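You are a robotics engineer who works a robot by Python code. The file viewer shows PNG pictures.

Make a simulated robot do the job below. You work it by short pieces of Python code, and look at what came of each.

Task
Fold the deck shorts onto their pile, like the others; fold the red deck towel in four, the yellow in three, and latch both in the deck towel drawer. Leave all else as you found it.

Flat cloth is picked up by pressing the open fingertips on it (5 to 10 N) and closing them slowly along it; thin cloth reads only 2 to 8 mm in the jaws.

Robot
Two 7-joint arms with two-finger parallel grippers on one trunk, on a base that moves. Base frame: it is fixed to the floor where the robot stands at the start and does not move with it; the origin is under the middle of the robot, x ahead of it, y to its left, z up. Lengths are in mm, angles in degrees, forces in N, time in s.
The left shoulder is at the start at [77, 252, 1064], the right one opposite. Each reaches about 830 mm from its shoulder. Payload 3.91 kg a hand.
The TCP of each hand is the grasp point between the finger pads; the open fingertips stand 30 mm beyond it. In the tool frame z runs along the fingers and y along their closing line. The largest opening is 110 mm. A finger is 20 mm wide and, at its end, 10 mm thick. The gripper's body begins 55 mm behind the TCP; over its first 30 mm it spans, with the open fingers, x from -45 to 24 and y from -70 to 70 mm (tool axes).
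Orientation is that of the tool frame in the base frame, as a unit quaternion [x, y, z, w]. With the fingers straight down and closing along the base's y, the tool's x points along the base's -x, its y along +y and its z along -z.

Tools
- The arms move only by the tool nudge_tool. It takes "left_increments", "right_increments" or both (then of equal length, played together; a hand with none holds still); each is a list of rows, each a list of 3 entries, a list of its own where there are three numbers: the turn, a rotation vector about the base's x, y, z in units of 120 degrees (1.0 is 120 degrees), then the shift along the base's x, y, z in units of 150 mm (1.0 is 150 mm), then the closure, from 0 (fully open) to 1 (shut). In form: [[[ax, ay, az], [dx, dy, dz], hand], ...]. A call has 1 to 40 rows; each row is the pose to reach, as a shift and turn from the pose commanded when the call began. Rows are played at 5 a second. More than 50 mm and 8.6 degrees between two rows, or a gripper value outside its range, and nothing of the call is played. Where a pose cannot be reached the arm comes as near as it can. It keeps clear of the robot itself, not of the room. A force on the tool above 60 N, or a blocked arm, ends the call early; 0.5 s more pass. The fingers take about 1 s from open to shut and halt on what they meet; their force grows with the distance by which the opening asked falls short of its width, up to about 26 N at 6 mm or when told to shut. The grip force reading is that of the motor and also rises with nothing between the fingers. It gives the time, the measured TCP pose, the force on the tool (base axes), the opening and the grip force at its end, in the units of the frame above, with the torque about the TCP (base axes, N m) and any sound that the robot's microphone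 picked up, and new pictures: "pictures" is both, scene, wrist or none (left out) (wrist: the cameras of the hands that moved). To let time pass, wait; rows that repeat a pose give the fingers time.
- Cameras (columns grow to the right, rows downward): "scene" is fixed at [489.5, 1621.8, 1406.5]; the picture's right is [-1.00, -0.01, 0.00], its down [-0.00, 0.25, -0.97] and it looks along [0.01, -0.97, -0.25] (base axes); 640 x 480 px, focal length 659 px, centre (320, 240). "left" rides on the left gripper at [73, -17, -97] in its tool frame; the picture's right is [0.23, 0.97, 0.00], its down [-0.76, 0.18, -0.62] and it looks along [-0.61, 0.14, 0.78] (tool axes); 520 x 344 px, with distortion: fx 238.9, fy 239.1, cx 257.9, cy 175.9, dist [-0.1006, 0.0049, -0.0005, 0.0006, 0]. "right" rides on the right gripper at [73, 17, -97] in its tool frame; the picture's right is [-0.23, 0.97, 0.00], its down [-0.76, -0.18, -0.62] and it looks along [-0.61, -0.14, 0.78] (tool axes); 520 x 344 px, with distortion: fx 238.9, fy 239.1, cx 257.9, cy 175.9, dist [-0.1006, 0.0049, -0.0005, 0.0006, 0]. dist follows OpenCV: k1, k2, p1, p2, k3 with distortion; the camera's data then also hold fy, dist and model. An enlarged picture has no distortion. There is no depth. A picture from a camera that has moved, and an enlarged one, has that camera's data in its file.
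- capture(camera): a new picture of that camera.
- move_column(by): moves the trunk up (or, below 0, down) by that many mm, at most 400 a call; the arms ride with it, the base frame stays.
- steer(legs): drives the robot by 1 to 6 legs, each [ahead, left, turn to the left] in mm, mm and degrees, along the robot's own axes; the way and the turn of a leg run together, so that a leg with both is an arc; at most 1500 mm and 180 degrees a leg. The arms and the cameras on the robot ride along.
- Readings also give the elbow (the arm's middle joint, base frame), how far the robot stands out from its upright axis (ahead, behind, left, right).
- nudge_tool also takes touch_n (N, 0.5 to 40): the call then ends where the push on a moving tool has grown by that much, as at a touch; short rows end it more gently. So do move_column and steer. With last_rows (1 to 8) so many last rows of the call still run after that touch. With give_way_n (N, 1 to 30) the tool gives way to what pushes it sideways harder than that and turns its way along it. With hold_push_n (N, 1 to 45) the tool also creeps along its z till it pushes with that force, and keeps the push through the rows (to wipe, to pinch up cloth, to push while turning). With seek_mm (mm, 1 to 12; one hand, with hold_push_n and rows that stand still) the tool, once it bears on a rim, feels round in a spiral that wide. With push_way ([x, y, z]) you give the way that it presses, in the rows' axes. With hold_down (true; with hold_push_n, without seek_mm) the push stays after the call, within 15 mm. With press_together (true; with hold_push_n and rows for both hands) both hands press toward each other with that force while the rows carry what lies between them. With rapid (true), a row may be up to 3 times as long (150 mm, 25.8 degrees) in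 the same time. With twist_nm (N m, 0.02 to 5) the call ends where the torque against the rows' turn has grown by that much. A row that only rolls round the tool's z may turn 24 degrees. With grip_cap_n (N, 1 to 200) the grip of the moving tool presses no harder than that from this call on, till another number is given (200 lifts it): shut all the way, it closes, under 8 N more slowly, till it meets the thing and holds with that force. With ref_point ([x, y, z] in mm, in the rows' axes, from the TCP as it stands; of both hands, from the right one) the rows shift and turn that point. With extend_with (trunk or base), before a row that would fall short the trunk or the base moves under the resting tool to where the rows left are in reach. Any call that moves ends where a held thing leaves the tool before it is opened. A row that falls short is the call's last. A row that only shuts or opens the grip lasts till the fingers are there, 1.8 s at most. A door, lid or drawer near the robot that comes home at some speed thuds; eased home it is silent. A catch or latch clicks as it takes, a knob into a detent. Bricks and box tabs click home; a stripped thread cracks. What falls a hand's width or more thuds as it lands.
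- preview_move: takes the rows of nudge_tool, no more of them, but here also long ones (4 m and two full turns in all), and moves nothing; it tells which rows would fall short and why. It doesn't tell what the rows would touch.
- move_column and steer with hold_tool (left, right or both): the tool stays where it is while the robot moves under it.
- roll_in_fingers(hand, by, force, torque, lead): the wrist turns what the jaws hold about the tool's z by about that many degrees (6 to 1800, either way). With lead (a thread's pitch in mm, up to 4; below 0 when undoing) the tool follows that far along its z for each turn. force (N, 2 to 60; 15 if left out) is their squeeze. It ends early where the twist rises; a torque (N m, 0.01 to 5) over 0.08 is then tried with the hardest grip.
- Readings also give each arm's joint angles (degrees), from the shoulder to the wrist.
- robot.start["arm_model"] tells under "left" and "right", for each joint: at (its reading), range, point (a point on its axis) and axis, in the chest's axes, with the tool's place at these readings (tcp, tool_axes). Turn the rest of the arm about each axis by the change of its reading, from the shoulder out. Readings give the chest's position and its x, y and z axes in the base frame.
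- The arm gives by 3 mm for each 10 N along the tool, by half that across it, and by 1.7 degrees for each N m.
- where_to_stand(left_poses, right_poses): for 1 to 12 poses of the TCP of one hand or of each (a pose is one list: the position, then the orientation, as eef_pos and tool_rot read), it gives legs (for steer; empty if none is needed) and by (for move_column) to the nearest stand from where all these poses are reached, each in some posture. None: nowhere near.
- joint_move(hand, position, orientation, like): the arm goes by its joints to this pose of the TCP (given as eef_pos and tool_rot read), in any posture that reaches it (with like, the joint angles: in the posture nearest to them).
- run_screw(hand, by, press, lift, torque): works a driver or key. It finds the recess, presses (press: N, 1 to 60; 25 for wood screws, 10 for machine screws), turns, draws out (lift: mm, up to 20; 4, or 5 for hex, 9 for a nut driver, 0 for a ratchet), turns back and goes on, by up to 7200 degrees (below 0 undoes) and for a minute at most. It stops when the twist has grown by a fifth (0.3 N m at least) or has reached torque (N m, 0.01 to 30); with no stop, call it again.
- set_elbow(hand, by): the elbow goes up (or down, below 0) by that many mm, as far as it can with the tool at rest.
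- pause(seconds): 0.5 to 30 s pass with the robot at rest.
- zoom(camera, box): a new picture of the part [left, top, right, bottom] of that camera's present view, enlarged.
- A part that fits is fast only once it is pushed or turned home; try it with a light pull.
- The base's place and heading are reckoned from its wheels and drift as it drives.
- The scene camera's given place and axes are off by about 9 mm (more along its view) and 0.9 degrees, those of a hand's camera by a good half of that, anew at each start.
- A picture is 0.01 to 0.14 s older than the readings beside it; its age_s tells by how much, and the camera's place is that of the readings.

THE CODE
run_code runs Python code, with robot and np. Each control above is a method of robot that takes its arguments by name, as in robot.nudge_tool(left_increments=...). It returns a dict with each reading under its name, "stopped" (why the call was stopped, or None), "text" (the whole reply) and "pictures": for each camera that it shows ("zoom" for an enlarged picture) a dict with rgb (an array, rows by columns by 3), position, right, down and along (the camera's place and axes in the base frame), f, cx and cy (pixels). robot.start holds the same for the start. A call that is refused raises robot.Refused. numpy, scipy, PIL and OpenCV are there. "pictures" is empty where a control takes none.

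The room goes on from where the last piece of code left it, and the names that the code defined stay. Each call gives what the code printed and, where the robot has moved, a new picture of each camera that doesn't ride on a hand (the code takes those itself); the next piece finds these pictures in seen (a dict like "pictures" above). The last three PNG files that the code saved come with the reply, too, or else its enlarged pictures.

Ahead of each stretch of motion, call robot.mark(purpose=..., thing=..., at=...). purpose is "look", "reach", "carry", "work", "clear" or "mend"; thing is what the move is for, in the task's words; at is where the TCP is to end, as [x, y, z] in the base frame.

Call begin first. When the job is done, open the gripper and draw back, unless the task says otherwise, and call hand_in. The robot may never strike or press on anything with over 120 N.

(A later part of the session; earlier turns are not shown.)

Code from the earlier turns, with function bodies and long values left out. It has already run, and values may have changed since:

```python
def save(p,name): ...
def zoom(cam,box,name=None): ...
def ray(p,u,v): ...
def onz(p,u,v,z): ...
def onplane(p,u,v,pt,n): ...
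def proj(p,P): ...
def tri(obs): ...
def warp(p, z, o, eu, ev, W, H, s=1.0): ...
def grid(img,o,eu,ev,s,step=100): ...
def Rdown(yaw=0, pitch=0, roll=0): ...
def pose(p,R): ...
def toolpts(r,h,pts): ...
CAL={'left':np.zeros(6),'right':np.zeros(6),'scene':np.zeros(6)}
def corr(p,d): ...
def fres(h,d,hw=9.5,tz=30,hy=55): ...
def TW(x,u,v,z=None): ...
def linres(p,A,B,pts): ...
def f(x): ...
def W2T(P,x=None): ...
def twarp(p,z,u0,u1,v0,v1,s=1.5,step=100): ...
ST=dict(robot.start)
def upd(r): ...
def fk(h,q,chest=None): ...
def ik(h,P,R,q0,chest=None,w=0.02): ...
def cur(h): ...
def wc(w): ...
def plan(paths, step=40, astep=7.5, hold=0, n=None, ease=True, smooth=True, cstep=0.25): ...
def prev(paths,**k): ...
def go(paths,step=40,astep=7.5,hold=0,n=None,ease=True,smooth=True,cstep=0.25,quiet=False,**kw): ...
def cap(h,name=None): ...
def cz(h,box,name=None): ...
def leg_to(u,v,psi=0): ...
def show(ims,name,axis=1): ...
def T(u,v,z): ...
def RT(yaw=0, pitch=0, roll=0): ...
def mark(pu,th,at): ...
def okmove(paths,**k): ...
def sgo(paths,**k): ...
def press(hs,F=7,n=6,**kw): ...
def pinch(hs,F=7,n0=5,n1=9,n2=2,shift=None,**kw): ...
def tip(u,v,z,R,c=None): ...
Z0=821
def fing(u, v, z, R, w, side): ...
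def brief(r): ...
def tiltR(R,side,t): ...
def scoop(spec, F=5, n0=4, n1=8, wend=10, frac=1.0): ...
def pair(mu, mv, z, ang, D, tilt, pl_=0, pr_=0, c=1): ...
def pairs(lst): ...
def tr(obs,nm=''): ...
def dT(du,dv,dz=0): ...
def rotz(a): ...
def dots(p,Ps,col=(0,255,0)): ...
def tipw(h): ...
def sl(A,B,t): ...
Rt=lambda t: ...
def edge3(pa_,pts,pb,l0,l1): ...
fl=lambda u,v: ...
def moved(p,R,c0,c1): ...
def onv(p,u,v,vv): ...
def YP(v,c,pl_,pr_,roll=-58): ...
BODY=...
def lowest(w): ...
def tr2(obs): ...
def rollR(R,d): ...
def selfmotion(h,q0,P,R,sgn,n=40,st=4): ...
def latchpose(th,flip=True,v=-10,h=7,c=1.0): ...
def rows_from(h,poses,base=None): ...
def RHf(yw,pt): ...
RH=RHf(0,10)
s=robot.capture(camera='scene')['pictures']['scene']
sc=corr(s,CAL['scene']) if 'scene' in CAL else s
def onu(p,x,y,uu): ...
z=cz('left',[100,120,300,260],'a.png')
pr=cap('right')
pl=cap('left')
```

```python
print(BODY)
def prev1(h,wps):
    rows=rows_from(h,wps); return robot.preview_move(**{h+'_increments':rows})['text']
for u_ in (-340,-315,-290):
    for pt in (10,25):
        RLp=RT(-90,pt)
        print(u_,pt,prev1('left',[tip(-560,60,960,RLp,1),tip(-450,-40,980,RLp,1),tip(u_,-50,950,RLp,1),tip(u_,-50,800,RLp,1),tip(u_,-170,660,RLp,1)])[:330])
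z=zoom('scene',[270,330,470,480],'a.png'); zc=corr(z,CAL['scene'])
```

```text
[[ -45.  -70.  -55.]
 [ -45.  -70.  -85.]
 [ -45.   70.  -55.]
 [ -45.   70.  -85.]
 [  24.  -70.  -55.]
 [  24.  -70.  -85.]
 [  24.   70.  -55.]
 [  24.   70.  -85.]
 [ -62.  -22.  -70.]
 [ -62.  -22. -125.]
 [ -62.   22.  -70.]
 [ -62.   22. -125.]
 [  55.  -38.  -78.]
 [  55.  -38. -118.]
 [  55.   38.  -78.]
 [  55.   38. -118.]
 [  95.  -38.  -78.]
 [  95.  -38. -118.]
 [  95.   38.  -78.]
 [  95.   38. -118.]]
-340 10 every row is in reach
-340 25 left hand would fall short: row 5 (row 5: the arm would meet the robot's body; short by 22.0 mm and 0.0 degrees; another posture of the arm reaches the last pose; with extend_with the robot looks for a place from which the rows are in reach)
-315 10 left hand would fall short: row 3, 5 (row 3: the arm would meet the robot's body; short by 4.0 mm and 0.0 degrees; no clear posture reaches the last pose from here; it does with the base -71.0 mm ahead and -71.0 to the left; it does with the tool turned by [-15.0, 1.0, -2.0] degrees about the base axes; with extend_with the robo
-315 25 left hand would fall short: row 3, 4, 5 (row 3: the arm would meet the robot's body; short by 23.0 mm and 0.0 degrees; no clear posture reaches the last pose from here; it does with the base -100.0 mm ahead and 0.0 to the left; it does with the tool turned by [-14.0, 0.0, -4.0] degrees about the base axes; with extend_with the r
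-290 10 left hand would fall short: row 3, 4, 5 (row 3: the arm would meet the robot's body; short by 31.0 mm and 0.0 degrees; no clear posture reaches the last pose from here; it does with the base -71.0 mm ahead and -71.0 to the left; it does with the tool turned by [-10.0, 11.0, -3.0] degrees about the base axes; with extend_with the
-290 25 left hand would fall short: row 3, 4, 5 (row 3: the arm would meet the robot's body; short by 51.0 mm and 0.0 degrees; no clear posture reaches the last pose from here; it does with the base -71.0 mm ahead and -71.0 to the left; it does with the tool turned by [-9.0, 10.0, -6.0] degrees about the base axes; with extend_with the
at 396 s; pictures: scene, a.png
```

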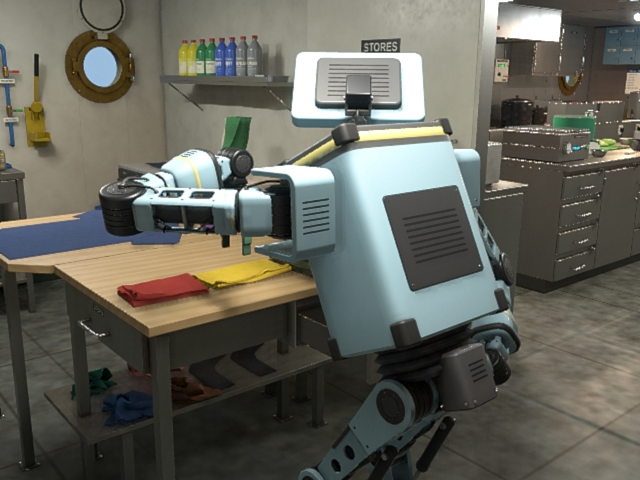

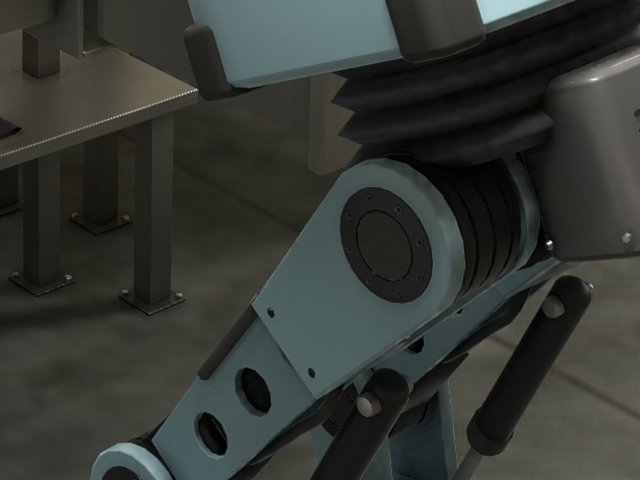

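```python
for nm,(x,y) in dict(t1=(345,168),t2=(255,297),t3=(200,372),knee=(95,470)).items(): print(nm,[np.round(onu(zc,x,y,uu)).tolist() for uu in (-640,-610,-580)])
print('drawer corner',[np.round(onu(zc,315,173,uu)).tolist() for uu in (-420,-400,-380)])
z2=cz('left',[100,120,300,260])
for zz in (735,745,755): print(zz,W2T(onz(z2,198,155,zz)),W2T(onz(z2,408,191,zz)))
print(ST['trunk travel left'] if 'trunk travel left' in ST else [k for k in ST])
```

```text
t1 [[-640.0, -532.0, 809.0], [-610.0, -502.0, 788.0], [-580.0, -473.0, 767.0]]
t2 [[-640.0, -451.0, 683.0], [-610.0, -419.0, 658.0], [-580.0, -386.0, 633.0]]
t3 [[-640.0, -396.0, 600.0], [-610.0, -361.0, 572.0], [-580.0, -327.0, 544.0]]
knee [[-640.0, -276.0, 459.0], [-610.0, -237.0, 426.0], [-580.0, -198.0, 394.0]]
drawer corner [[-420.0, -280.0, 640.0], [-400.0, -259.0, 626.0], [-380.0, -238.0, 612.0]]
735 [-397.2 -176.1  735. ] [-394.8   15.9  735. ]
745 [-406.5 -173.3  745. ] [-404.2   13.6  745. ]
755 [-415.8 -170.5  755. ] [-413.5   11.3  755. ]
['stopped', 'text', 'time_s', 'left_eef_pos', 'left_tool_rot', 'left_ft_force', 'left_moment', 'left_gripper_width', 'left_grasp_force', 'left_joint angles', 'left_elbow', 'right_eef_pos', 'right_tool_rot', 'right_ft_force', 'right_moment', 'right_gripper_width', 'right_grasp_force', 'right_joint angles', 'right_elbow', 'trunk travel left (down, up)', 'robot x, y, heading', 'stands out', 'chest position', 'chest axes', 'pictures', 'arm_model', "right joints allow a turn about the tool's z of", 'left hand out of reach, approached as far as the arm can', "left joints allow a turn about the tool's z of", 'left_mean force', 'right_mean force', 'stopped in row 3 (right hand)']
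at 396 s; pictures: 780_zoom.png
```

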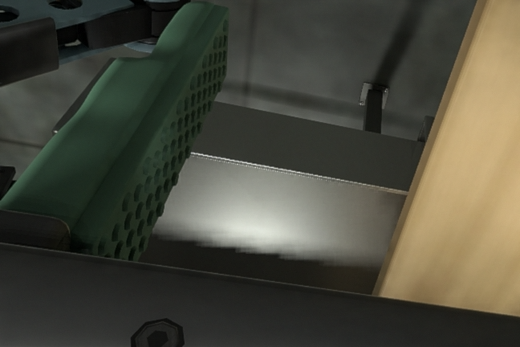

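```python
print([np.round(W2T(onz(sc,x,y,0))) for x,y in ((512,343),(548,293),(640,262))])
RHc=cur('right')[1]
wp=[tip(-224.5,-314,679,RH,wc(34)),tip(-222,-356,688,RHf(0,14),wc(40)),tip(-150,-378,765,RHf(15,25),wc(50)),tip(-35,-285,825,RT(90,42,12),wc(56)),tip(-35,-125,865,RT(90,12,0),wc(60))]
print(okmove({'right':wp},step=40,cstep=0.12))
```

```text
[array([1448.,  526.,    0.]), array([2378.,  887.,    0.]), array([3655.,  870.,    0.])]
(True, 'every row is in reach', 17)
at 396 s; pictures: scene
```

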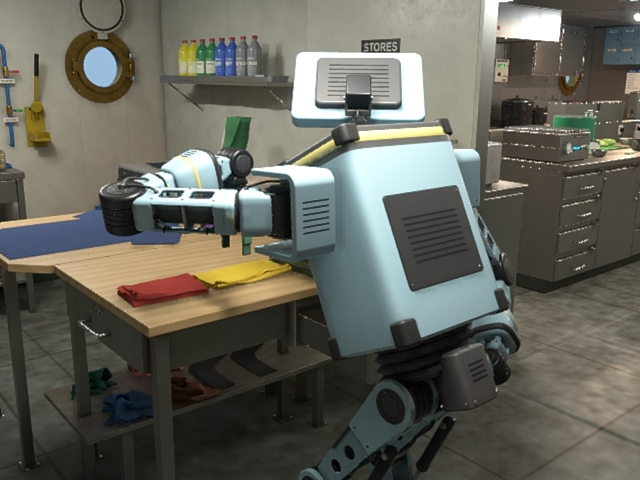

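```python
mark('clear','deck towel drawer',wp[-1][0])
r=sgo({'right':[(None,None,wc(34))]},n=1,quiet=True)
r=sgo({'right':wp[1:]},step=40,cstep=0.12)
pr=cap('right','b.png'); pD1=pr
```

```text
t=400.6 stopped=None base=[-487.2 -396.1] psi=-0.1
 left: tip=[-673.1  -58.7  990.5] F=[0.5, -0.6, -0.1] M=[-0.03, 0.01, 0.02] w=80.4 g=0.1 q=[113, 49, -72, 137, 100, -102, -2] elb=[-972.  -98. 1142.]
 right: tip=[ -30.2 -127.2  866.4] F=[-0.9, 0.5, -1.0] M=[-0.03, 0.01, 0.02] w=59.6 g=0.0 q=[6, 147, -44, 141, -17, -7, 53] elb=[ -37. -225. 1386.]
at 401 s; pictures: scene, b.png
```

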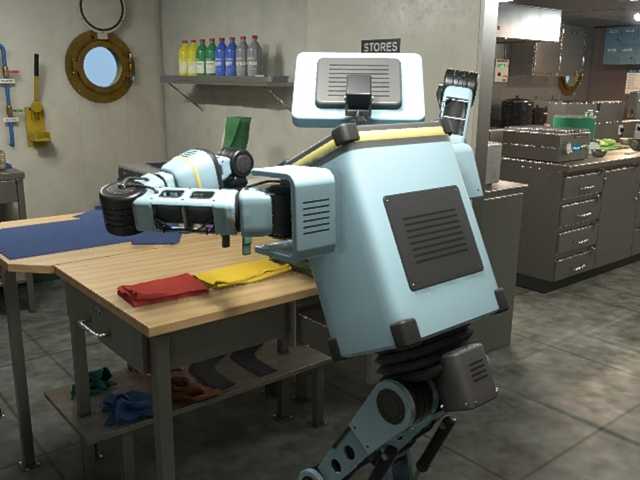

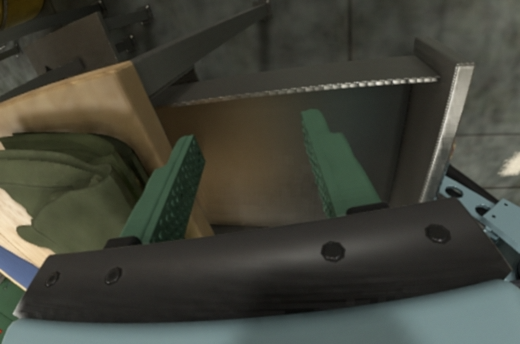

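```python
z=cz('right',[150,20,490,245],'a.png')
print(W2T(pr['position']))
for nm,(x,y) in dict(fpTi=(456,64),fpTo=(474,64),fpB=(415,39),wallT1=(437,80),wallT2=(165,104),wallB1=(415,55),fl1=(413,86),fl2=(392,200),lw=(260,224)).items():
    print(nm,[np.round(W2T(onz(pr,x,y,zz)))[:2].tolist() for zz in (620,635,650,730,740,750)])
```

```text
[  35.3 -170.3  982.4]
fpTi [[-82.0, -347.0], [-77.0, -339.0], [-72.0, -332.0], [-46.0, -293.0], [-43.0, -288.0], [-40.0, -283.0]]
fpTo [[-84.0, -372.0], [-79.0, -363.0], [-74.0, -355.0], [-47.0, -310.0], [-44.0, -305.0], [-41.0, -299.0]]
fpB [[-45.0, -289.0], [-41.0, -284.0], [-38.0, -279.0], [-20.0, -253.0], [-18.0, -249.0], [-16.0, -246.0]]
wallT1 [[-103.0, -325.0], [-97.0, -318.0], [-91.0, -312.0], [-61.0, -278.0], [-57.0, -274.0], [-53.0, -269.0]]
wallT2 [[-84.0, 109.0], [-79.0, 97.0], [-74.0, 86.0], [-48.0, 24.0], [-44.0, 17.0], [-41.0, 9.0]]
wallB1 [[-65.0, -291.0], [-61.0, -286.0], [-57.0, -281.0], [-35.0, -254.0], [-32.0, -251.0], [-29.0, -247.0]]
fl1 [[-109.0, -293.0], [-103.0, -288.0], [-97.0, -283.0], [-65.0, -256.0], [-61.0, -252.0], [-57.0, -249.0]]
fl2 [[-338.0, -289.0], [-323.0, -284.0], [-307.0, -279.0], [-225.0, -253.0], [-214.0, -249.0], [-204.0, -246.0]]
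lw [[-416.0, 3.0], [-397.0, -4.0], [-379.0, -11.0], [-279.0, -49.0], [-267.0, -54.0], [-254.0, -59.0]]
at 401 s; pictures: a.png
```

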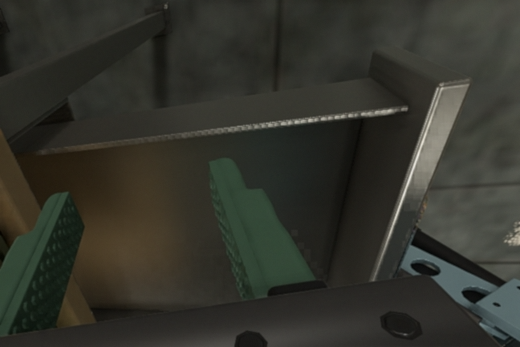

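```python
c60=wc(58)
L=[tip(-672,-50,990,RT(-90,4),wc(76)),tip(-640,-5,980,RT(-90,12),wc(68)),tip(-560,85,945,RT(-90,22),c60)]
Rr_=[tip(-70,-50,940,RT(90,16),c60),tip(-200,30,975,RT(90,20),c60),tip(-365,95,955,RT(90,22),c60)]
mark('reach','yellow deck towel',tip(-365,150,830,RT(90,22))[0])
r=sgo({'left':L,'right':Rr_},step=40)
pr=cap('right'); pl=cap('left'); show([pl['rgb'],pr['rgb']],'b.png')
show([twarp(pl,828,-900,-250,40,340,1.0,50),twarp(pr,828,-900,-250,40,340,1.0,50)],'a.png',axis=0)
```

```text
t=404.7 stopped=None base=[-487.2 -396.1] psi=-0.1
 left: tip=[-558.7   85.5  944.2] F=[0.1, -0.6, 0.1] M=[0.0, 0.02, 0.01] w=58.1 g=0.2 q=[111, 27, -83, 117, 66, -96, -2] elb=[-862.  -30. 1117.]
 right: tip=[-366.1   95.9  955. ] F=[0.1, 0.1, 0.9] M=[0.04, 0.03, 0.01] w=58.6 g=0.1 q=[-43, 147, 70, 119, 79, -72, -2] elb=[ -77.  -62. 1241.]
at 405 s; pictures: scene, b.png, a.png
```

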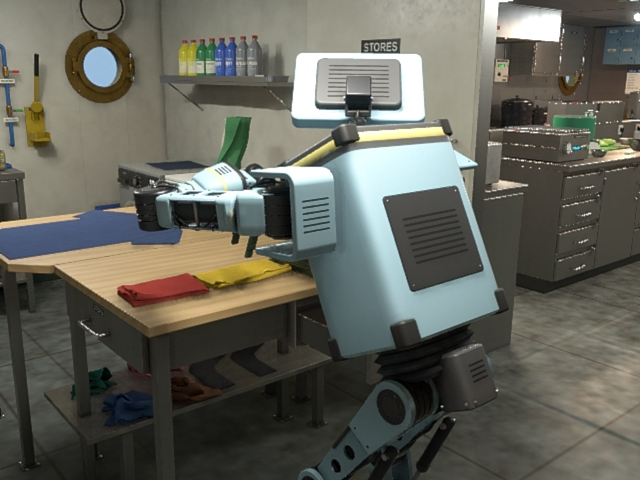

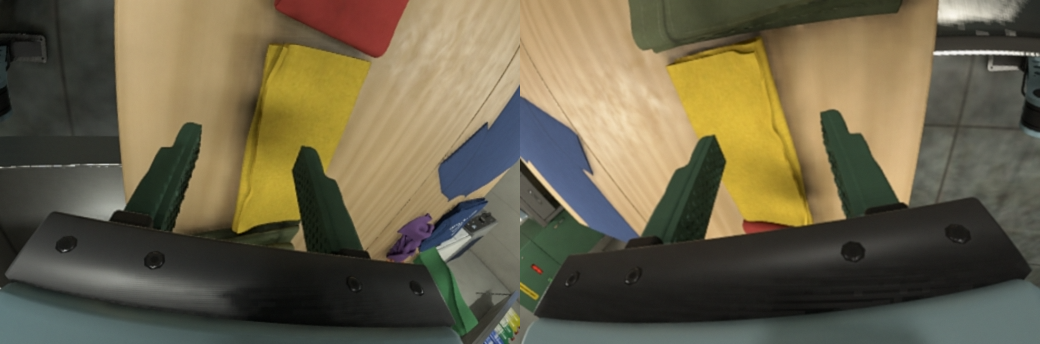

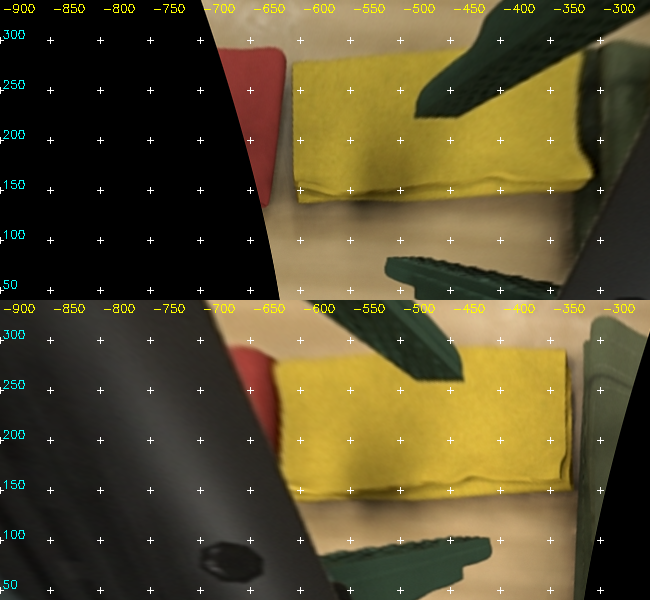

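```python
zl=cz('left',[190,20,400,240]); zr=cz('right',[130,10,340,240])
show([twarp(zl,826,-640,-300,110,230,0.5,20),twarp(zr,826,-640,-300,110,230,0.5,20)],'a.png',axis=0)
show([zl['rgb'],zr['rgb']],'b.png')
```

```text
at 405 s; pictures: a.png, b.png
```

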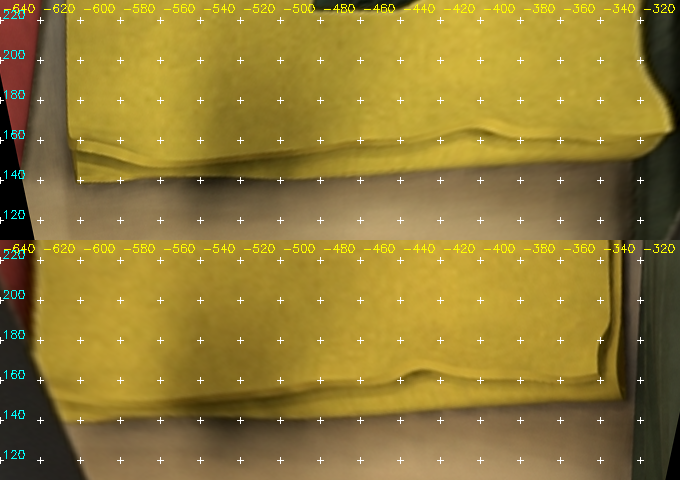

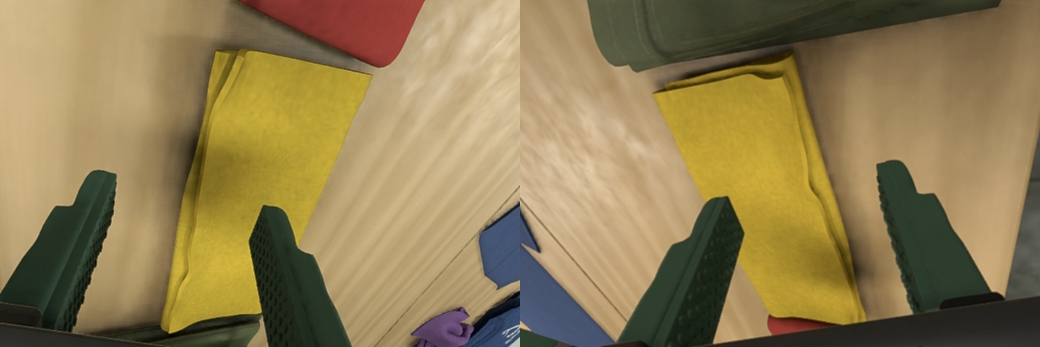

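```python
RL=RT(-90,25); RR=RT(90,25)
print(RL.apply([0,1,0])@dT(0,1), RR.apply([0,1,0])@dT(0,1))
w_=fing(-382,139,Z0+5,RR,58,1); print(np.round([W2T(x) for x in w_[0]+w_[1].apply(BODY)]))
# pile's top left edge from this and the drawer view
for zz in (880,890,900,910): print(zz,[np.round(W2T(onz(pr,x,y,zz)))[:2].tolist() for x,y in ((200,40),(300,22),(378,10))])
z=zoom('scene',[250,230,330,290],'a.png')
z2=zoom('right',[100,0,400,120],'b.png')
```

```text
0.9063077870366489 -0.9063077870366487
[[-427.  193.  945.]
 [-427.  180.  972.]
 [-427.   66.  886.]
 [-427.   53.  913.]
 [-358.  193.  945.]
 [-358.  180.  972.]
 [-358.   66.  886.]
 [-358.   53.  913.]
 [-444.  143.  938.]
 [-444.  120.  988.]
 [-444.  103.  920.]
 [-444.   80.  969.]
 [-327.  154.  952.]
 [-327.  137.  988.]
 [-327.   85.  920.]
 [-327.   68.  956.]
 [-287.  154.  952.]
 [-287.  137.  988.]
 [-287.   85.  920.]
 [-287.   68.  956.]]
880 [[-317.0, 160.0], [-320.0, 77.0], [-320.0, 28.0]]
890 [[-316.0, 153.0], [-319.0, 75.0], [-319.0, 28.0]]
900 [[-315.0, 146.0], [-318.0, 72.0], [-318.0, 29.0]]
910 [[-314.0, 139.0], [-317.0, 70.0], [-317.0, 29.0]]
at 405 s; pictures: a.png, b.png
```

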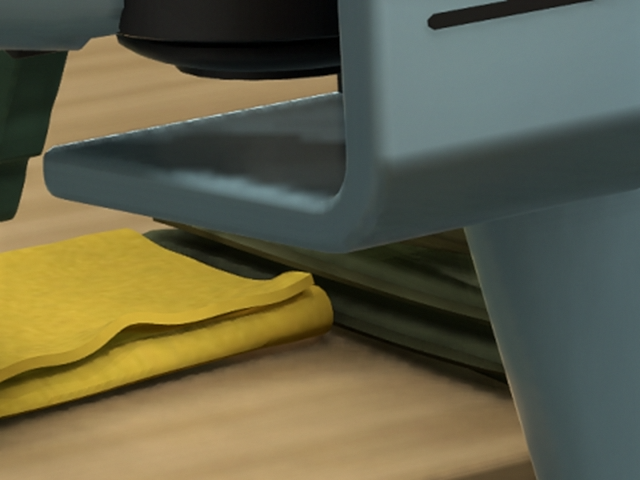

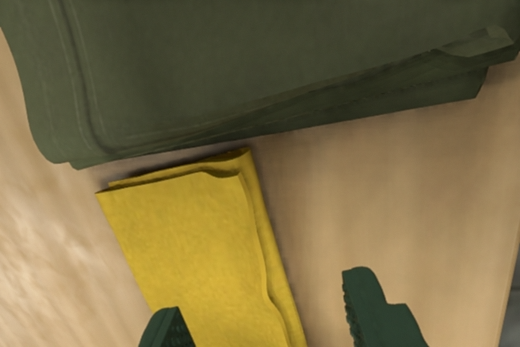

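```python
def pairY(mu,mv,z,ang,D,t,c=1.0): return pair(mu,mv,z,ang,D,t,0,0,c)
def prev2(lst):
    w=[pairY(*a) for a in lst]
    return robot.preview_move(left_increments=rows_from('left',[x[0] for x in w]),right_increments=rows_from('right',[x[1] for x in w]))['text']
for bu,bv in ((-330,-450),(-280,-450),(-330,-480),(-260,-480)):
    du,dv=-487-bu,-396-bv
    print(bu,bv,prev2([(-470,175,826,2,180,25),(-470,230,900,2,180,15),(-470,230,1000,0,180,10),(-222+du,100+dv,1040,0,180,10),(-222+du,-55+dv,1000,0,180,15),(-222+du,-55+dv,900,0,180,15),(-222+du,-55+dv,780,0,180,15),(-222+du,-110+dv,710,0,180,20),(-222+du,-165+dv,660,0,180,22)])[:420])
```

```text
-330 -450 right hand would fall short: row 1, 2, 3, 4, 9 (row 1: joint 1, 2 at its end (1 is at the shoulder); short by 77.0 mm and 2.0 degrees; another posture of the arm reaches the last pose; with extend_with the robot looks for a place from which the rows are in reach)
-280 -450 right hand would fall short: row 1, 2, 3, 4, 8, 9 (row 1: joint 1, 2 at its end (1 is at the shoulder); short by 77.0 mm and 2.0 degrees; another posture of the arm reaches the last pose; with extend_with the robot looks for a place from which the rows are in reach)
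-330 -480 right hand would fall short: row 1, 2, 3, 4, 9 (row 1: joint 1, 2 at its end (1 is at the shoulder); short by 77.0 mm and 2.0 degrees; another posture of the arm reaches the last pose; with extend_with the robot looks for a place from which the rows are in reach)
-260 -480 right hand would fall short: row 1, 2, 3, 4, 5, 8, 9 (row 1: joint 1, 2 at its end (1 is at the shoulder); short by 77.0 mm and 2.0 degrees; another posture of the arm reaches the last pose; with extend_with the robot looks for a place from which the rows are in reach)
at 405 s; pictures: scene
```

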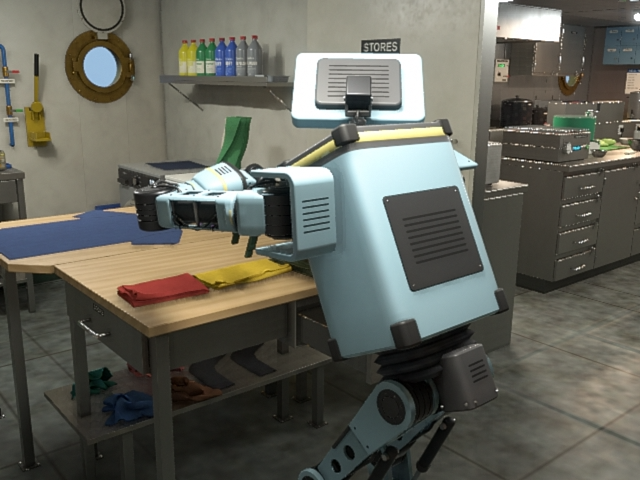

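```python
q0=np.array(ST['right_joint angles'],float); P0,Rr,_=fk('right',q0)
for s_ in (1,-1):
    for q,e,ok in selfmotion('right',q0,P0,Rr,s_,n=60,st=6)[::4]: print(s_,np.round(q),np.round(e),ok)
ql=np.array(ST['left_joint angles'],float)
w_=fing(-382,139,Z0+30,RR,58,1)
for g in ([111,27,-83,117,-66,-96,0],[111,27,-83,117,66,-96,0],[111,27,-83,117,-66,-96,170],[111,27,-83,117,100,96,0],[60,60,-60,110,70,-80,0]):
    q,e1,e2=ik('right',w_[0],w_[1],g); print(np.round(q),round(e1,1),round(e2,1),np.round(W2T(fk('right',q)[2][3])))
```

```text
1 [-46. 146.  73. 119.  77. -75.  -2.] [ -74.  -58. 1223.] True
1 [-59. 144.  88. 119.  72. -87.  -6.] [ -66.  -52. 1164.] True
1 [-73. 145. 103. 119.  66. -98. -10.] [ -71.  -51. 1105.] False
1 [ -85.  149.  118.  119.   58. -108.  -16.] [ -89.  -55. 1047.] False
1 [ -96.  156.  130.  119.   49. -118.  -24.] [-120.  -63.  993.] False
1 [-104.  164.  141.  119.   37. -126.  -34.] [-162.  -77.  949.] False
1 [-111.  173.  149.  119.   23. -132.  -47.] [-208.  -92.  919.] False
1 [-115.  181.  156.  119.    8. -135.  -61.] [-256. -109.  901.] False
1 [-119.  190.  162.  119.   -8. -135.  -76.] [-304. -127.  893.] False
1 [-121.  200.  168.  119.  -23. -132.  -90.] [-355. -146.  897.] False
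1 [-123.  211.  175.  119.  -37. -126. -103.] [-409. -166.  914.] False
1 [-123.  223.  183.  119.  -50. -117. -114.] [-462. -188.  947.] False
1 [-120.  235.  193.  119.  -60. -106. -122.] [-507. -207.  997.] False
1 [-113.  246.  208.  119.  -67.  -95. -128.] [-534. -219. 1049.] False
1 [-100.  252.  225.  119.  -71.  -87. -131.] [-547. -226. 1088.] False
-1 [-40. 148.  66. 119.  80. -69.  -1.] [ -83.  -63. 1253.] False
-1 [-28. 154.  52. 119.  86. -56.   1.] [-113.  -76. 1310.] False
-1 [-18. 163.  40. 119.  93. -43.   1.] [-159.  -96. 1360.] False
-1 [-10. 174.  30. 119. 103. -29.  -2.] [-216. -119. 1394.] False
-1 [ -6. 183.  22. 119. 117. -18. -12.] [-267. -138. 1409.] False
-1 [ -4. 189.  19. 119. 134. -13. -26.] [-298. -150. 1412.] False
-1 [ -3. 193.  16. 119. 152. -10. -42.] [-317. -157. 1412.] False
-1 [ -2. 195.  15. 119. 169.  -9. -58.] [-331. -162. 1411.] False
-1 [ -1. 198.  13. 119. 186.  -9. -74.] [-344. -167. 1409.] False
-1 [ -1. 200.  12. 119. 204. -10. -90.] [-357. -172. 1407.] False
-1 [   0.  204.   10.  119.  221.  -12. -106.] [-374. -178. 1402.] False
-1 [   1.  209.    6.  119.  238.  -16. -121.] [-400. -187. 1392.] False
-1 [   2.  218.    0.  119.  254.  -26. -132.] [-442. -201. 1369.] False
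-1 [   0.  231.   -9.  119.  265.  -39. -137.] [-491. -217. 1323.] False
-1 [  -6.  242.  -22.  119.  272.  -52. -137.] [-526. -227. 1267.] False
[ 79.  23. -57. 104.  36. -99. -32.] 0.0 0.0 [-129.  -76.  966.]
[105.  30. -90. 104.  55. -81. -14.] 0.0 0.0 [ -96.  -41. 1083.]
[136. -21. 145.  96. -69. -71. 170.] 104.2 37.2 [-339.  -32. 1228.]
[ 52. -21.  -8. 104. 158. 107.  92.] 0.0 0.0 [-359. -175.  879.]
[ 92.  28. -73. 104.  46. -91. -22.] 0.0 0.0 [-104.  -56. 1023.]
at 405 s; pictures: none, as the robot has not moved
```

```python
wE=tip(-378,135,965,RR,c60)
qE,e1,e2=ik('right',wE[0],wE[1],[111,27,-83,117,66,-96,0]); print(np.round(qE),e1,e2)
for s_ in np.linspace(0,1,11):
    p,R,pts=fk('right',q0+(qE-q0)*s_); print(round(s_,1),np.round(W2T(p+30*R.apply([0,0,1]))),np.round(W2T(pts[3])),np.round(lowest((p,R))[0]))
```

```text
[113.  32. -82. 112.  65. -92. -12.] 0.0013248833680191761 0.0007392593611001381
0.0 [-366.   97.  956.] [ -78.  -60. 1238.] [-412.    1. 1009.]
0.1 [-217.  136. 1003.] [ -20. -124. 1280.] [-294.   51. 1036.]
0.2 [ -85.  125. 1038.] [  29. -196. 1288.] [-183.   62. 1063.]
0.3 [   8.   88. 1037.] [  66. -261. 1261.] [ -99.   46. 1068.]
0.4 [  50.   55. 1002.] [  89. -301. 1208.] [ -15.  -28. 1043.]
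0.5 [ 37.  46. 950.] [  96. -309. 1142.] [ -23.  -33. 1002.]
0.6 [-23.  65. 908.] [  87. -281. 1083.] [-69. -18. 969.]
0.7 [-114.   96.  893.] [  62. -226. 1045.] [-140.    7.  956.]
0.8 [-216.  123.  904.] [  24. -156. 1040.] [-222.   28.  966.]
0.9 [-310.  134.  933.] [ -26.  -90. 1070.] [-297.   37.  988.]
1.0 [-378.  135.  965.] [ -83.  -42. 1129.] [-423.   36. 1012.]
at 405 s; pictures: none, as the robot has not moved
```

```python
mark('reach','yellow deck towel',tip(-378,150,830,RR)[0])
r=sgo({'right':[tip(-340,90,1025,RT(90,24),c60)]},step=40)
wE=tip(-372,125,1015,RR,c60)
qE,e1,e2=ik('right',wE[0],wE[1],[111,27,-83,117,66,-96,0]); print(np.round(qE),e1,e2)
r=upd(robot.joint_move(hand='right',position=[float(x) for x in wE[0]],orientation=[float(x) for x in wE[1].as_quat()],like=[float(x) for x in qE])); brief(r)
pr=cap('right'); pl=cap('left'); show([pl['rgb'],pr['rgb']],'b.png')
```

```text
t=405.6 stopped=None base=[-487.2 -396.1] psi=-0.1
 left: tip=[-558.9   85.5  944. ] F=[0.3, 0.0, -0.1] M=[0.05, 0.01, -0.01] w=58.1 g=0.1 q=[111, 27, -83, 117, 66, -96, -2] elb=[-862.  -30. 1117.]
 right: tip=[-340.7   88.3 1024.7] F=[0.0, 0.0, -0.8] M=[-0.05, 0.0, -0.03] w=58.6 g=0.0 q=[-36, 141, 74, 122, 85, -76, -7] elb=[ -46.  -92. 1267.] 
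 
[117.  33. -78. 114.  71. -96. -13.] 0.0013755862828776697 0.0008440465586689889
t=411.8 stopped=None base=[-487.2 -396.1] psi=-0.1
 left: tip=[-558.7   85.5  944.4] F=[0.1, -0.3, -0.8] M=[-0.03, -0.02, -0.04] w=58.1 g=0.0 q=[111, 27, -84, 117, 66, -95, -2] elb=[-864.  -32. 1119.]
 right: tip=[-370.7  126.1 1016.5] F=[0.4, 0.8, -0.9] M=[0.02, -0.01, 0.0] w=58.6 g=0.0 q=[115, 33, -76, 113, 70, -97, -13] elb=[ -81.  -45. 1146.]
at 412 s; pictures: scene, b.png
```

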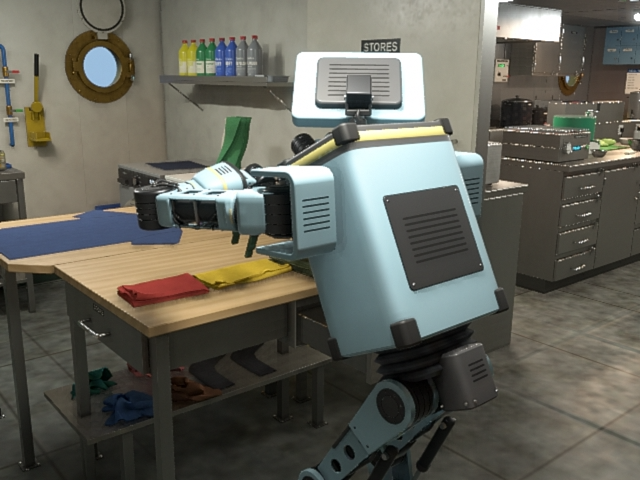

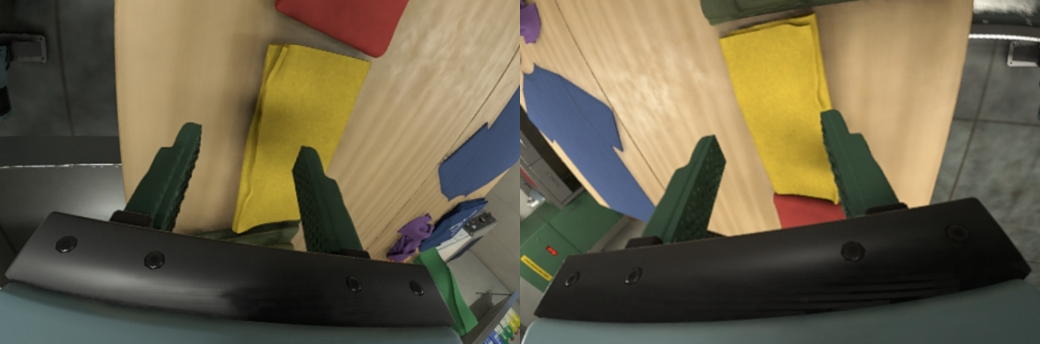

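```python
for bu,bv in ((-330,-450),(-280,-450),(-330,-480),(-260,-480),(-330,-420)):
    du,dv=-487-bu,-396-bv
    print(bu,bv,prev2([(-470,175,826,2,180,25),(-470,230,900,2,180,15),(-470,230,1000,0,180,10),(-222+du,100+dv,1040,0,180,10),(-222+du,-55+dv,1000,0,180,15),(-222+du,-55+dv,900,0,180,15),(-222+du,-55+dv,780,0,180,15),(-222+du,-110+dv,710,0,180,20),(-222+du,-165+dv,660,0,180,22)])[:420])
```

```text
-330 -450 every row is in reach
-280 -450 every row is in reach
-330 -480 every row is in reach
-260 -480 every row is in reach
-330 -420 every row is in reach
at 412 s; pictures: scene
```

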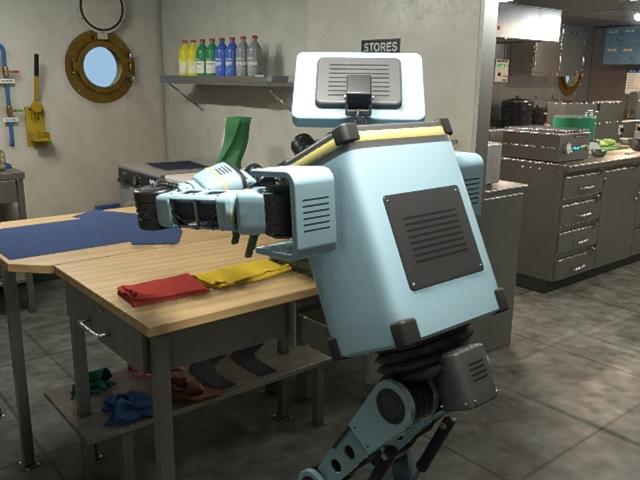

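```python
RLs=tiltR(RT(2-90),-1,25); RRs=tiltR(RT(2+90),1,25)
r=sgo({'left':[fing(-560,126,Z0+60,RLs,58,-1),fing(-560,133,Z0+9,RLs,58,-1)],'right':[fing(-378,132,Z0+70,RRs,58,1),fing(-378,140,Z0+9,RRs,58,1)]},step=35)
zl=cz('left',[150,50,370,200]); zr=cz('right',[150,50,370,200]); show([zl['rgb'],zr['rgb']],'b.png')
z=zoom('scene',[180,235,310,315],'a.png')
```

```text
t=413.6 stopped=None base=[-487.2 -396.1] psi=-0.1
 left: tip=[-561.6  157.2  843.7] F=[0.9, -0.3, 0.0] M=[0.0, 0.0, 0.01] w=58.1 g=0.1 q=[102, 25, -90, 101, 52, -82, -9] elb=[-852.  -34. 1066.]
 right: tip=[-380.3  165.2  841.2] F=[0.5, -0.1, -0.7] M=[-0.01, 0.01, 0.0] w=58.6 g=0.1 q=[100, 30, -87, 103, 51, -80, -17] elb=[ -89.  -49. 1060.]
at 414 s; pictures: scene, b.png, a.png
```

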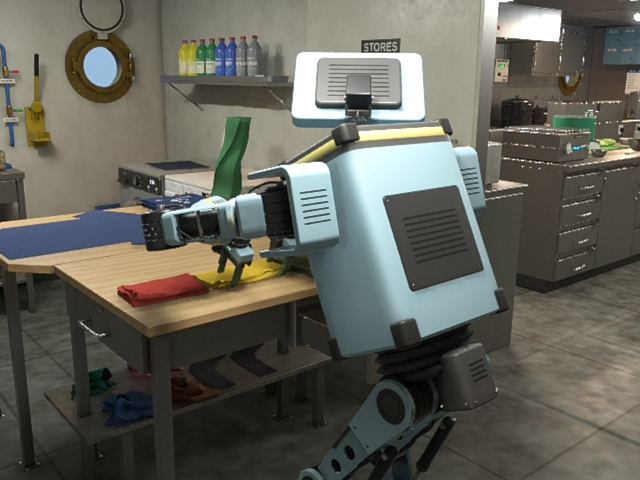

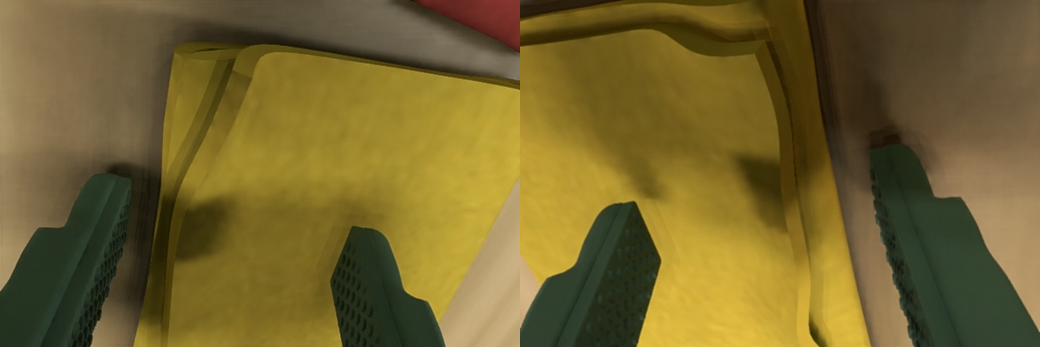

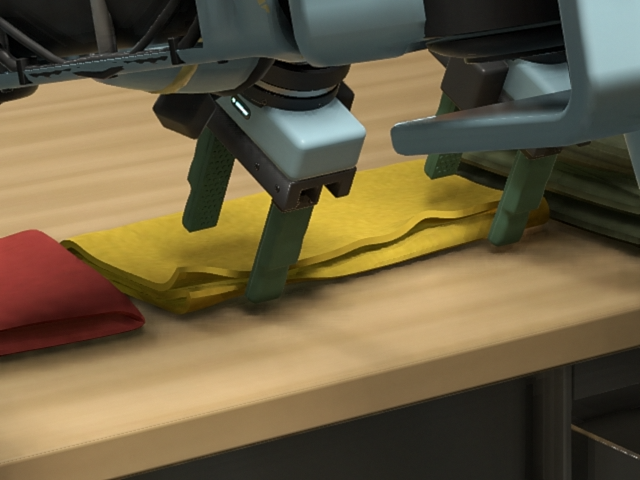

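```python
r=scoop({'left':-1,'right':1},F=4,n0=3,n1=7,wend=11)
zl=cz('left',[150,50,370,200]); zr=cz('right',[150,50,370,200]); show([zl['rgb'],zr['rgb']],'b.png')
z=zoom('scene',[180,235,310,315],'a.png')
```

```text
t=416.5 stopped=None base=[-487.2 -396.1] psi=-0.1
 left: tip=[-562.2  184.4  830.9] F=[0.3, 1.0, 4.3] M=[-0.06, 0.0, 0.02] w=8.0 g=20.9 q=[101, 23, -90, 94, 51, -79, -13] elb=[-844.  -31. 1063.]
 right: tip=[-381.   189.2  829.8] F=[-0.8, 1.0, 5.3] M=[-0.06, 0.02, -0.08] w=7.7 g=21.5 q=[99, 28, -87, 96, 51, -77, -21] elb=[-106.  -46. 1056.]
at 416 s; pictures: scene, b.png, a.png
```

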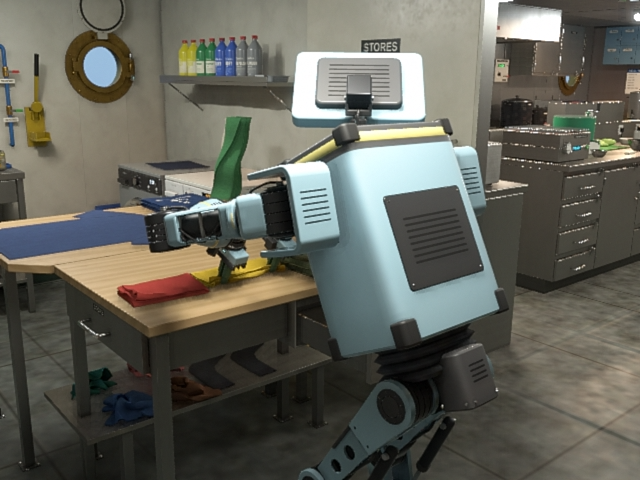

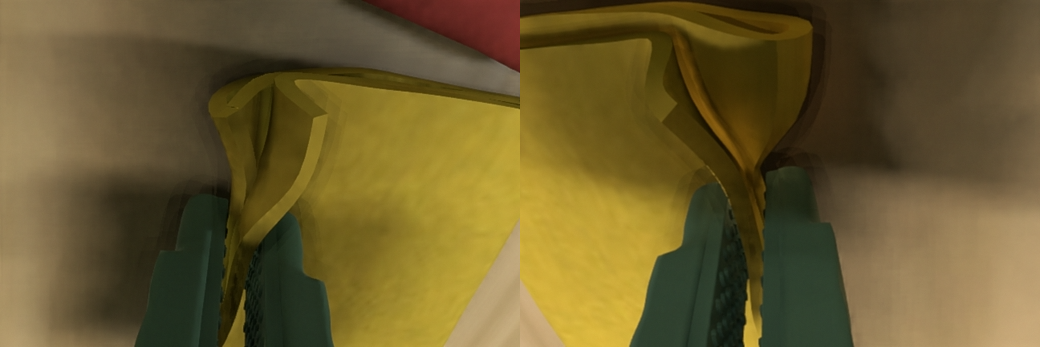

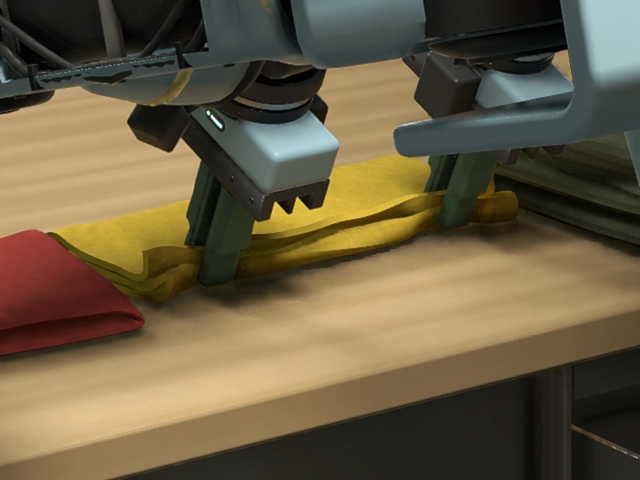

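```python
mark('carry','yellow deck towel',tip(-130,-160,660,RR)[0])
r=sgo(pairs([(-473,205,870,2,182,22),(-476,215,930,1.5,182,16),(-478,170,985,1,182,14),(-478,70,1000,0,182,14)]),step=28)
zl=cap('left'); zr=cap('right'); show([zl['rgb'],zr['rgb']],'b.png')
z=zoom('scene',[170,170,330,290],'a.png')
```

```text
t=419.3 stopped=None base=[-487.2 -396.1] psi=-0.1
 left: tip=[-568.2   70.2  996.1] F=[-0.5, -0.7, -0.3] M=[-0.05, 0.03, 0.03] w=6.6 g=18.1 q=[116, 28, -78, 114, 81, -100, -5] elb=[-867.  -28. 1155.]
 right: tip=[-385.9   71.7  996.6] F=[0.9, 0.1, 0.8] M=[0.0, -0.05, 0.04] w=6.4 g=18.2 q=[116, 31, -78, 116, 81, -99, -8] elb=[ -86.  -40. 1154.]
at 420 s; pictures: scene, b.png, a.png
```

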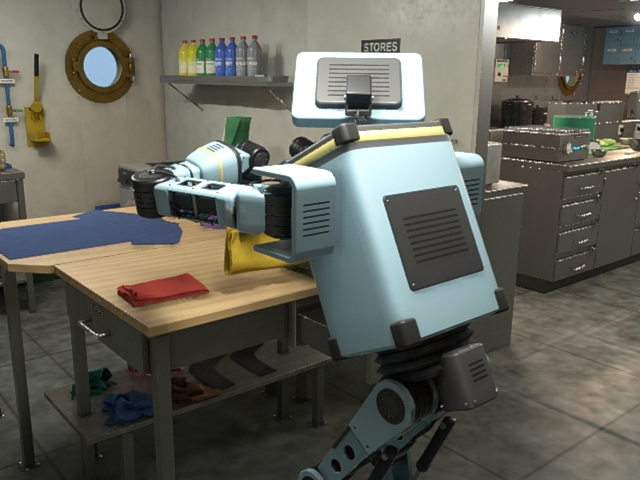

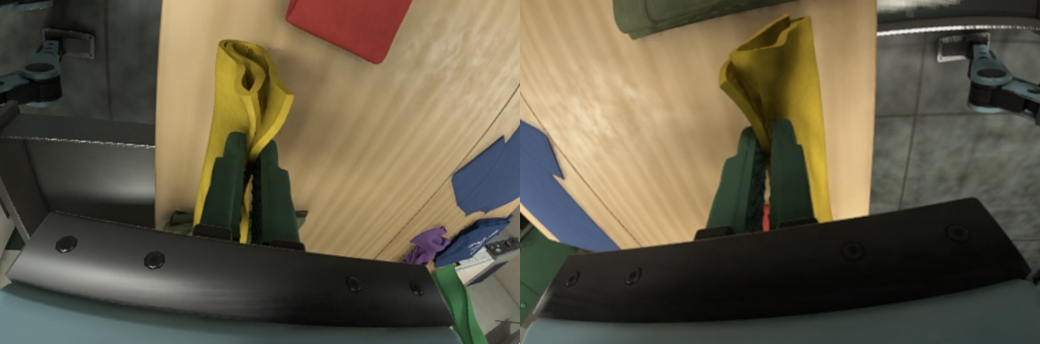

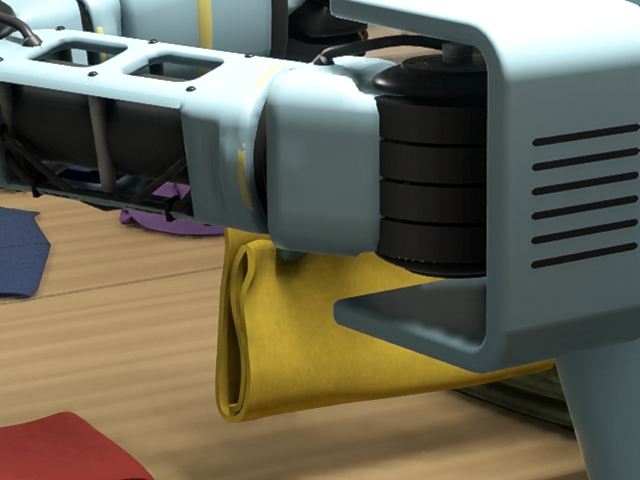

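```python
r=sgo(pairs([(-440,-20,1005,0,182,14)]),step=30,quiet=True); print(r['stopped'])
leg=leg_to(-320,-440,0); print(leg)
r=upd(robot.steer(legs=[leg])); brief(r)
zl=cap('left'); zr=cap('right'); show([zl['rgb'],zr['rgb']],'b.png')
```

```text
None
[-43.77473075238709, -167.25785891286336, 0.05572779055934518]
t=425.0 stopped=None base=[-327.  -443.4] psi=-0.2
 left: tip=[-370.1  -63.4 1007.2] F=[-0.5, -0.2, -0.1] M=[-0.08, -0.04, 0.04] w=6.6 g=18.0 q=[123, 22, -82, 126, 88, -99, 14] elb=[-674.  -64. 1189.]
 right: tip=[-187.   -63.6 1005. ] F=[0.4, 1.3, 0.2] M=[-0.03, -0.08, 0.02] w=6.4 g=17.8 q=[121, 40, -79, 136, 89, -99, 5] elb=[ 119. -113. 1171.]
at 425 s; pictures: scene, b.png
```

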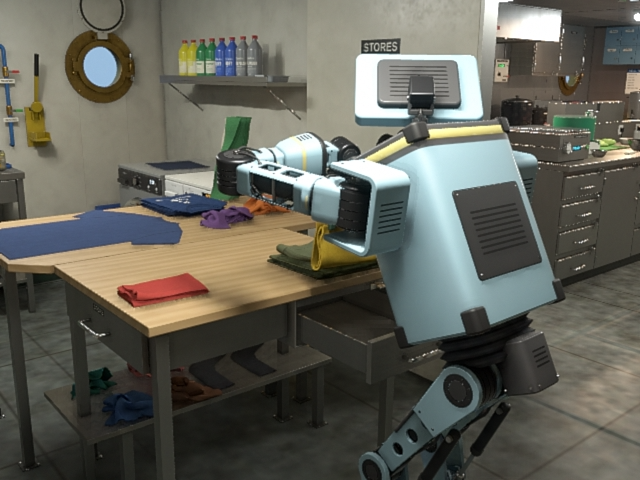

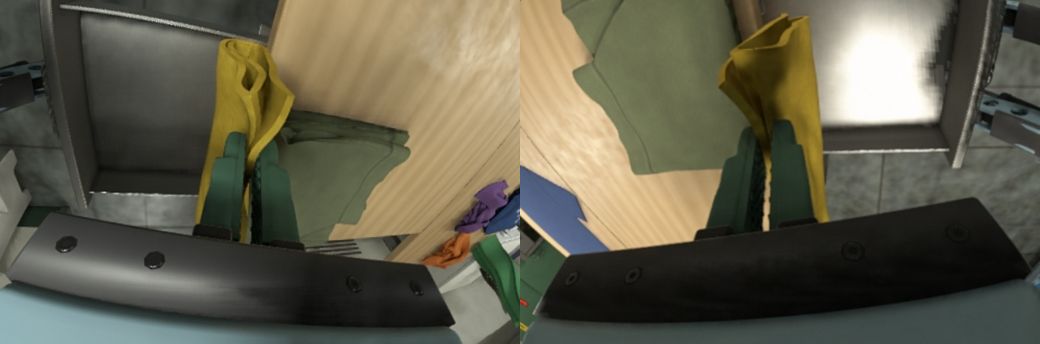

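```python
print('floor LF',tr([(zl,80,13),(zr,423,123)]) if 'tr' in globals() else None)
X,e=tri([(zl,80,13),(zr,423,123)]); print(W2T(X),e)
X,e=tri([(zl,62,6),(zr,432,150)]); print(W2T(X),e)
show([np.concatenate([twarp(zl,643,-450,0,-350,50,1.0,50),twarp(zr,643,-450,0,-350,50,1.0,50)],1),np.concatenate([twarp(zl,720,-450,0,-350,50,1.0,50),twarp(zr,720,-450,0,-350,50,1.0,50)],1)],'a.png',axis=0)
print('edge',[np.round(W2T(onz(zl,x,y,821))) for x,y in ((281,5),(270,45))],[np.round(W2T(onz(zr,x,y,821))) for x,y in ((215,5),(220,30))])
print('front top', [np.round(W2T(onz(zl,x,y,750))) for x,y in ((51,5),(87,206))],[np.round(W2T(onz(zr,x,y,750))) for x,y in ((432,166),(462,10))])
```

```text
[-379.6 -270.   663.5] [3.7, 3.7]
floor LF [-379.6 -270.   663.5]
[-379.6 -270.   663.5] [3.7, 3.7]
[-396.4 -270.2  730.2] [3.9, 3.9]
edge [array([-445.,   -4.,  821.]), array([-401.,   -5.,  821.])] [array([-117.,   12.,  821.]), array([-144.,   15.,  821.])]
front top [array([-400., -272.,  750.]), array([ -45., -283.,  750.])] [array([-418., -273.,  750.]), array([-174., -272.,  750.])]
at 425 s; pictures: a.png
```

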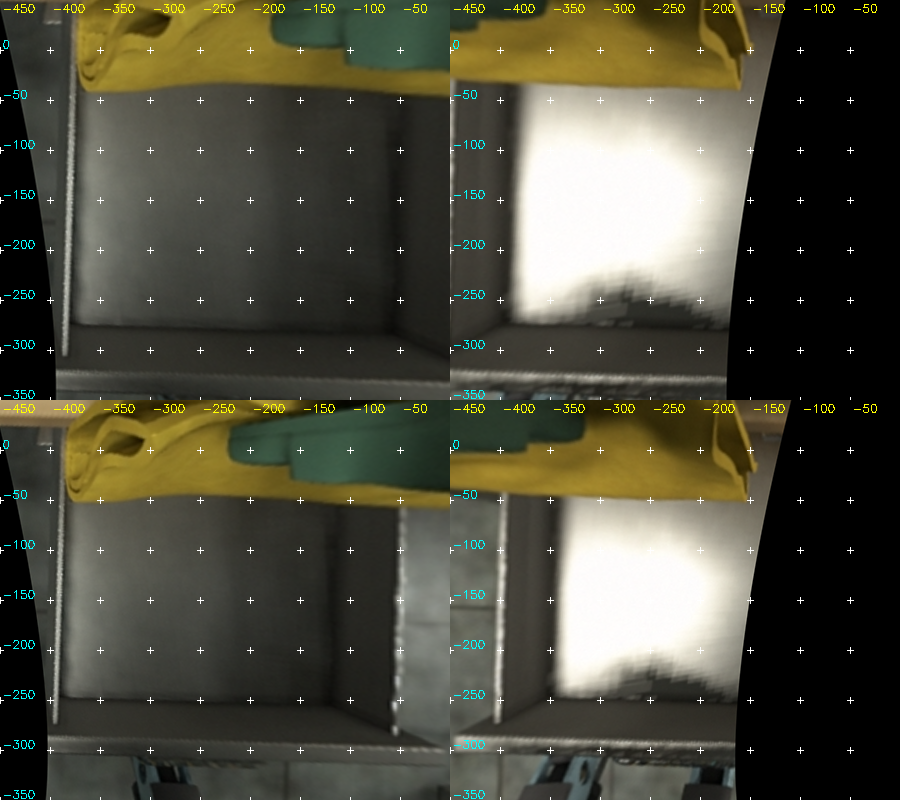

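```python
r=sgo(pairs([(-226,-52,930,-0.6,182,14),(-222,-44,830,-1.2,182,12),(-222,-42,785,-1.2,182,10)]),step=30)
zl=cap('left'); zr=cap('right'); show([zl['rgb'],zr['rgb']],'b.png')
z=zoom('scene',[270,240,430,380],'a.png')
```

```text
t=427.6 stopped=None base=[-326.8 -443.4] psi=-0.2
 left: tip=[-313.9  -40.4  786.1] F=[-0.4, 0.3, 0.4] M=[-0.06, -0.03, 0.04] w=6.6 g=18.3 q=[103, 12, -102, 108, 63, -82, 9] elb=[-615.  -60. 1061.]
 right: tip=[-131.1  -43.9  785.7] F=[0.0, 0.5, -1.3] M=[-0.03, -0.05, 0.02] w=6.4 g=17.8 q=[96, 50, -96, 128, 56, -80, -7] elb=[ 158. -162. 1054.]
at 428 s; pictures: scene, b.png, a.png
```

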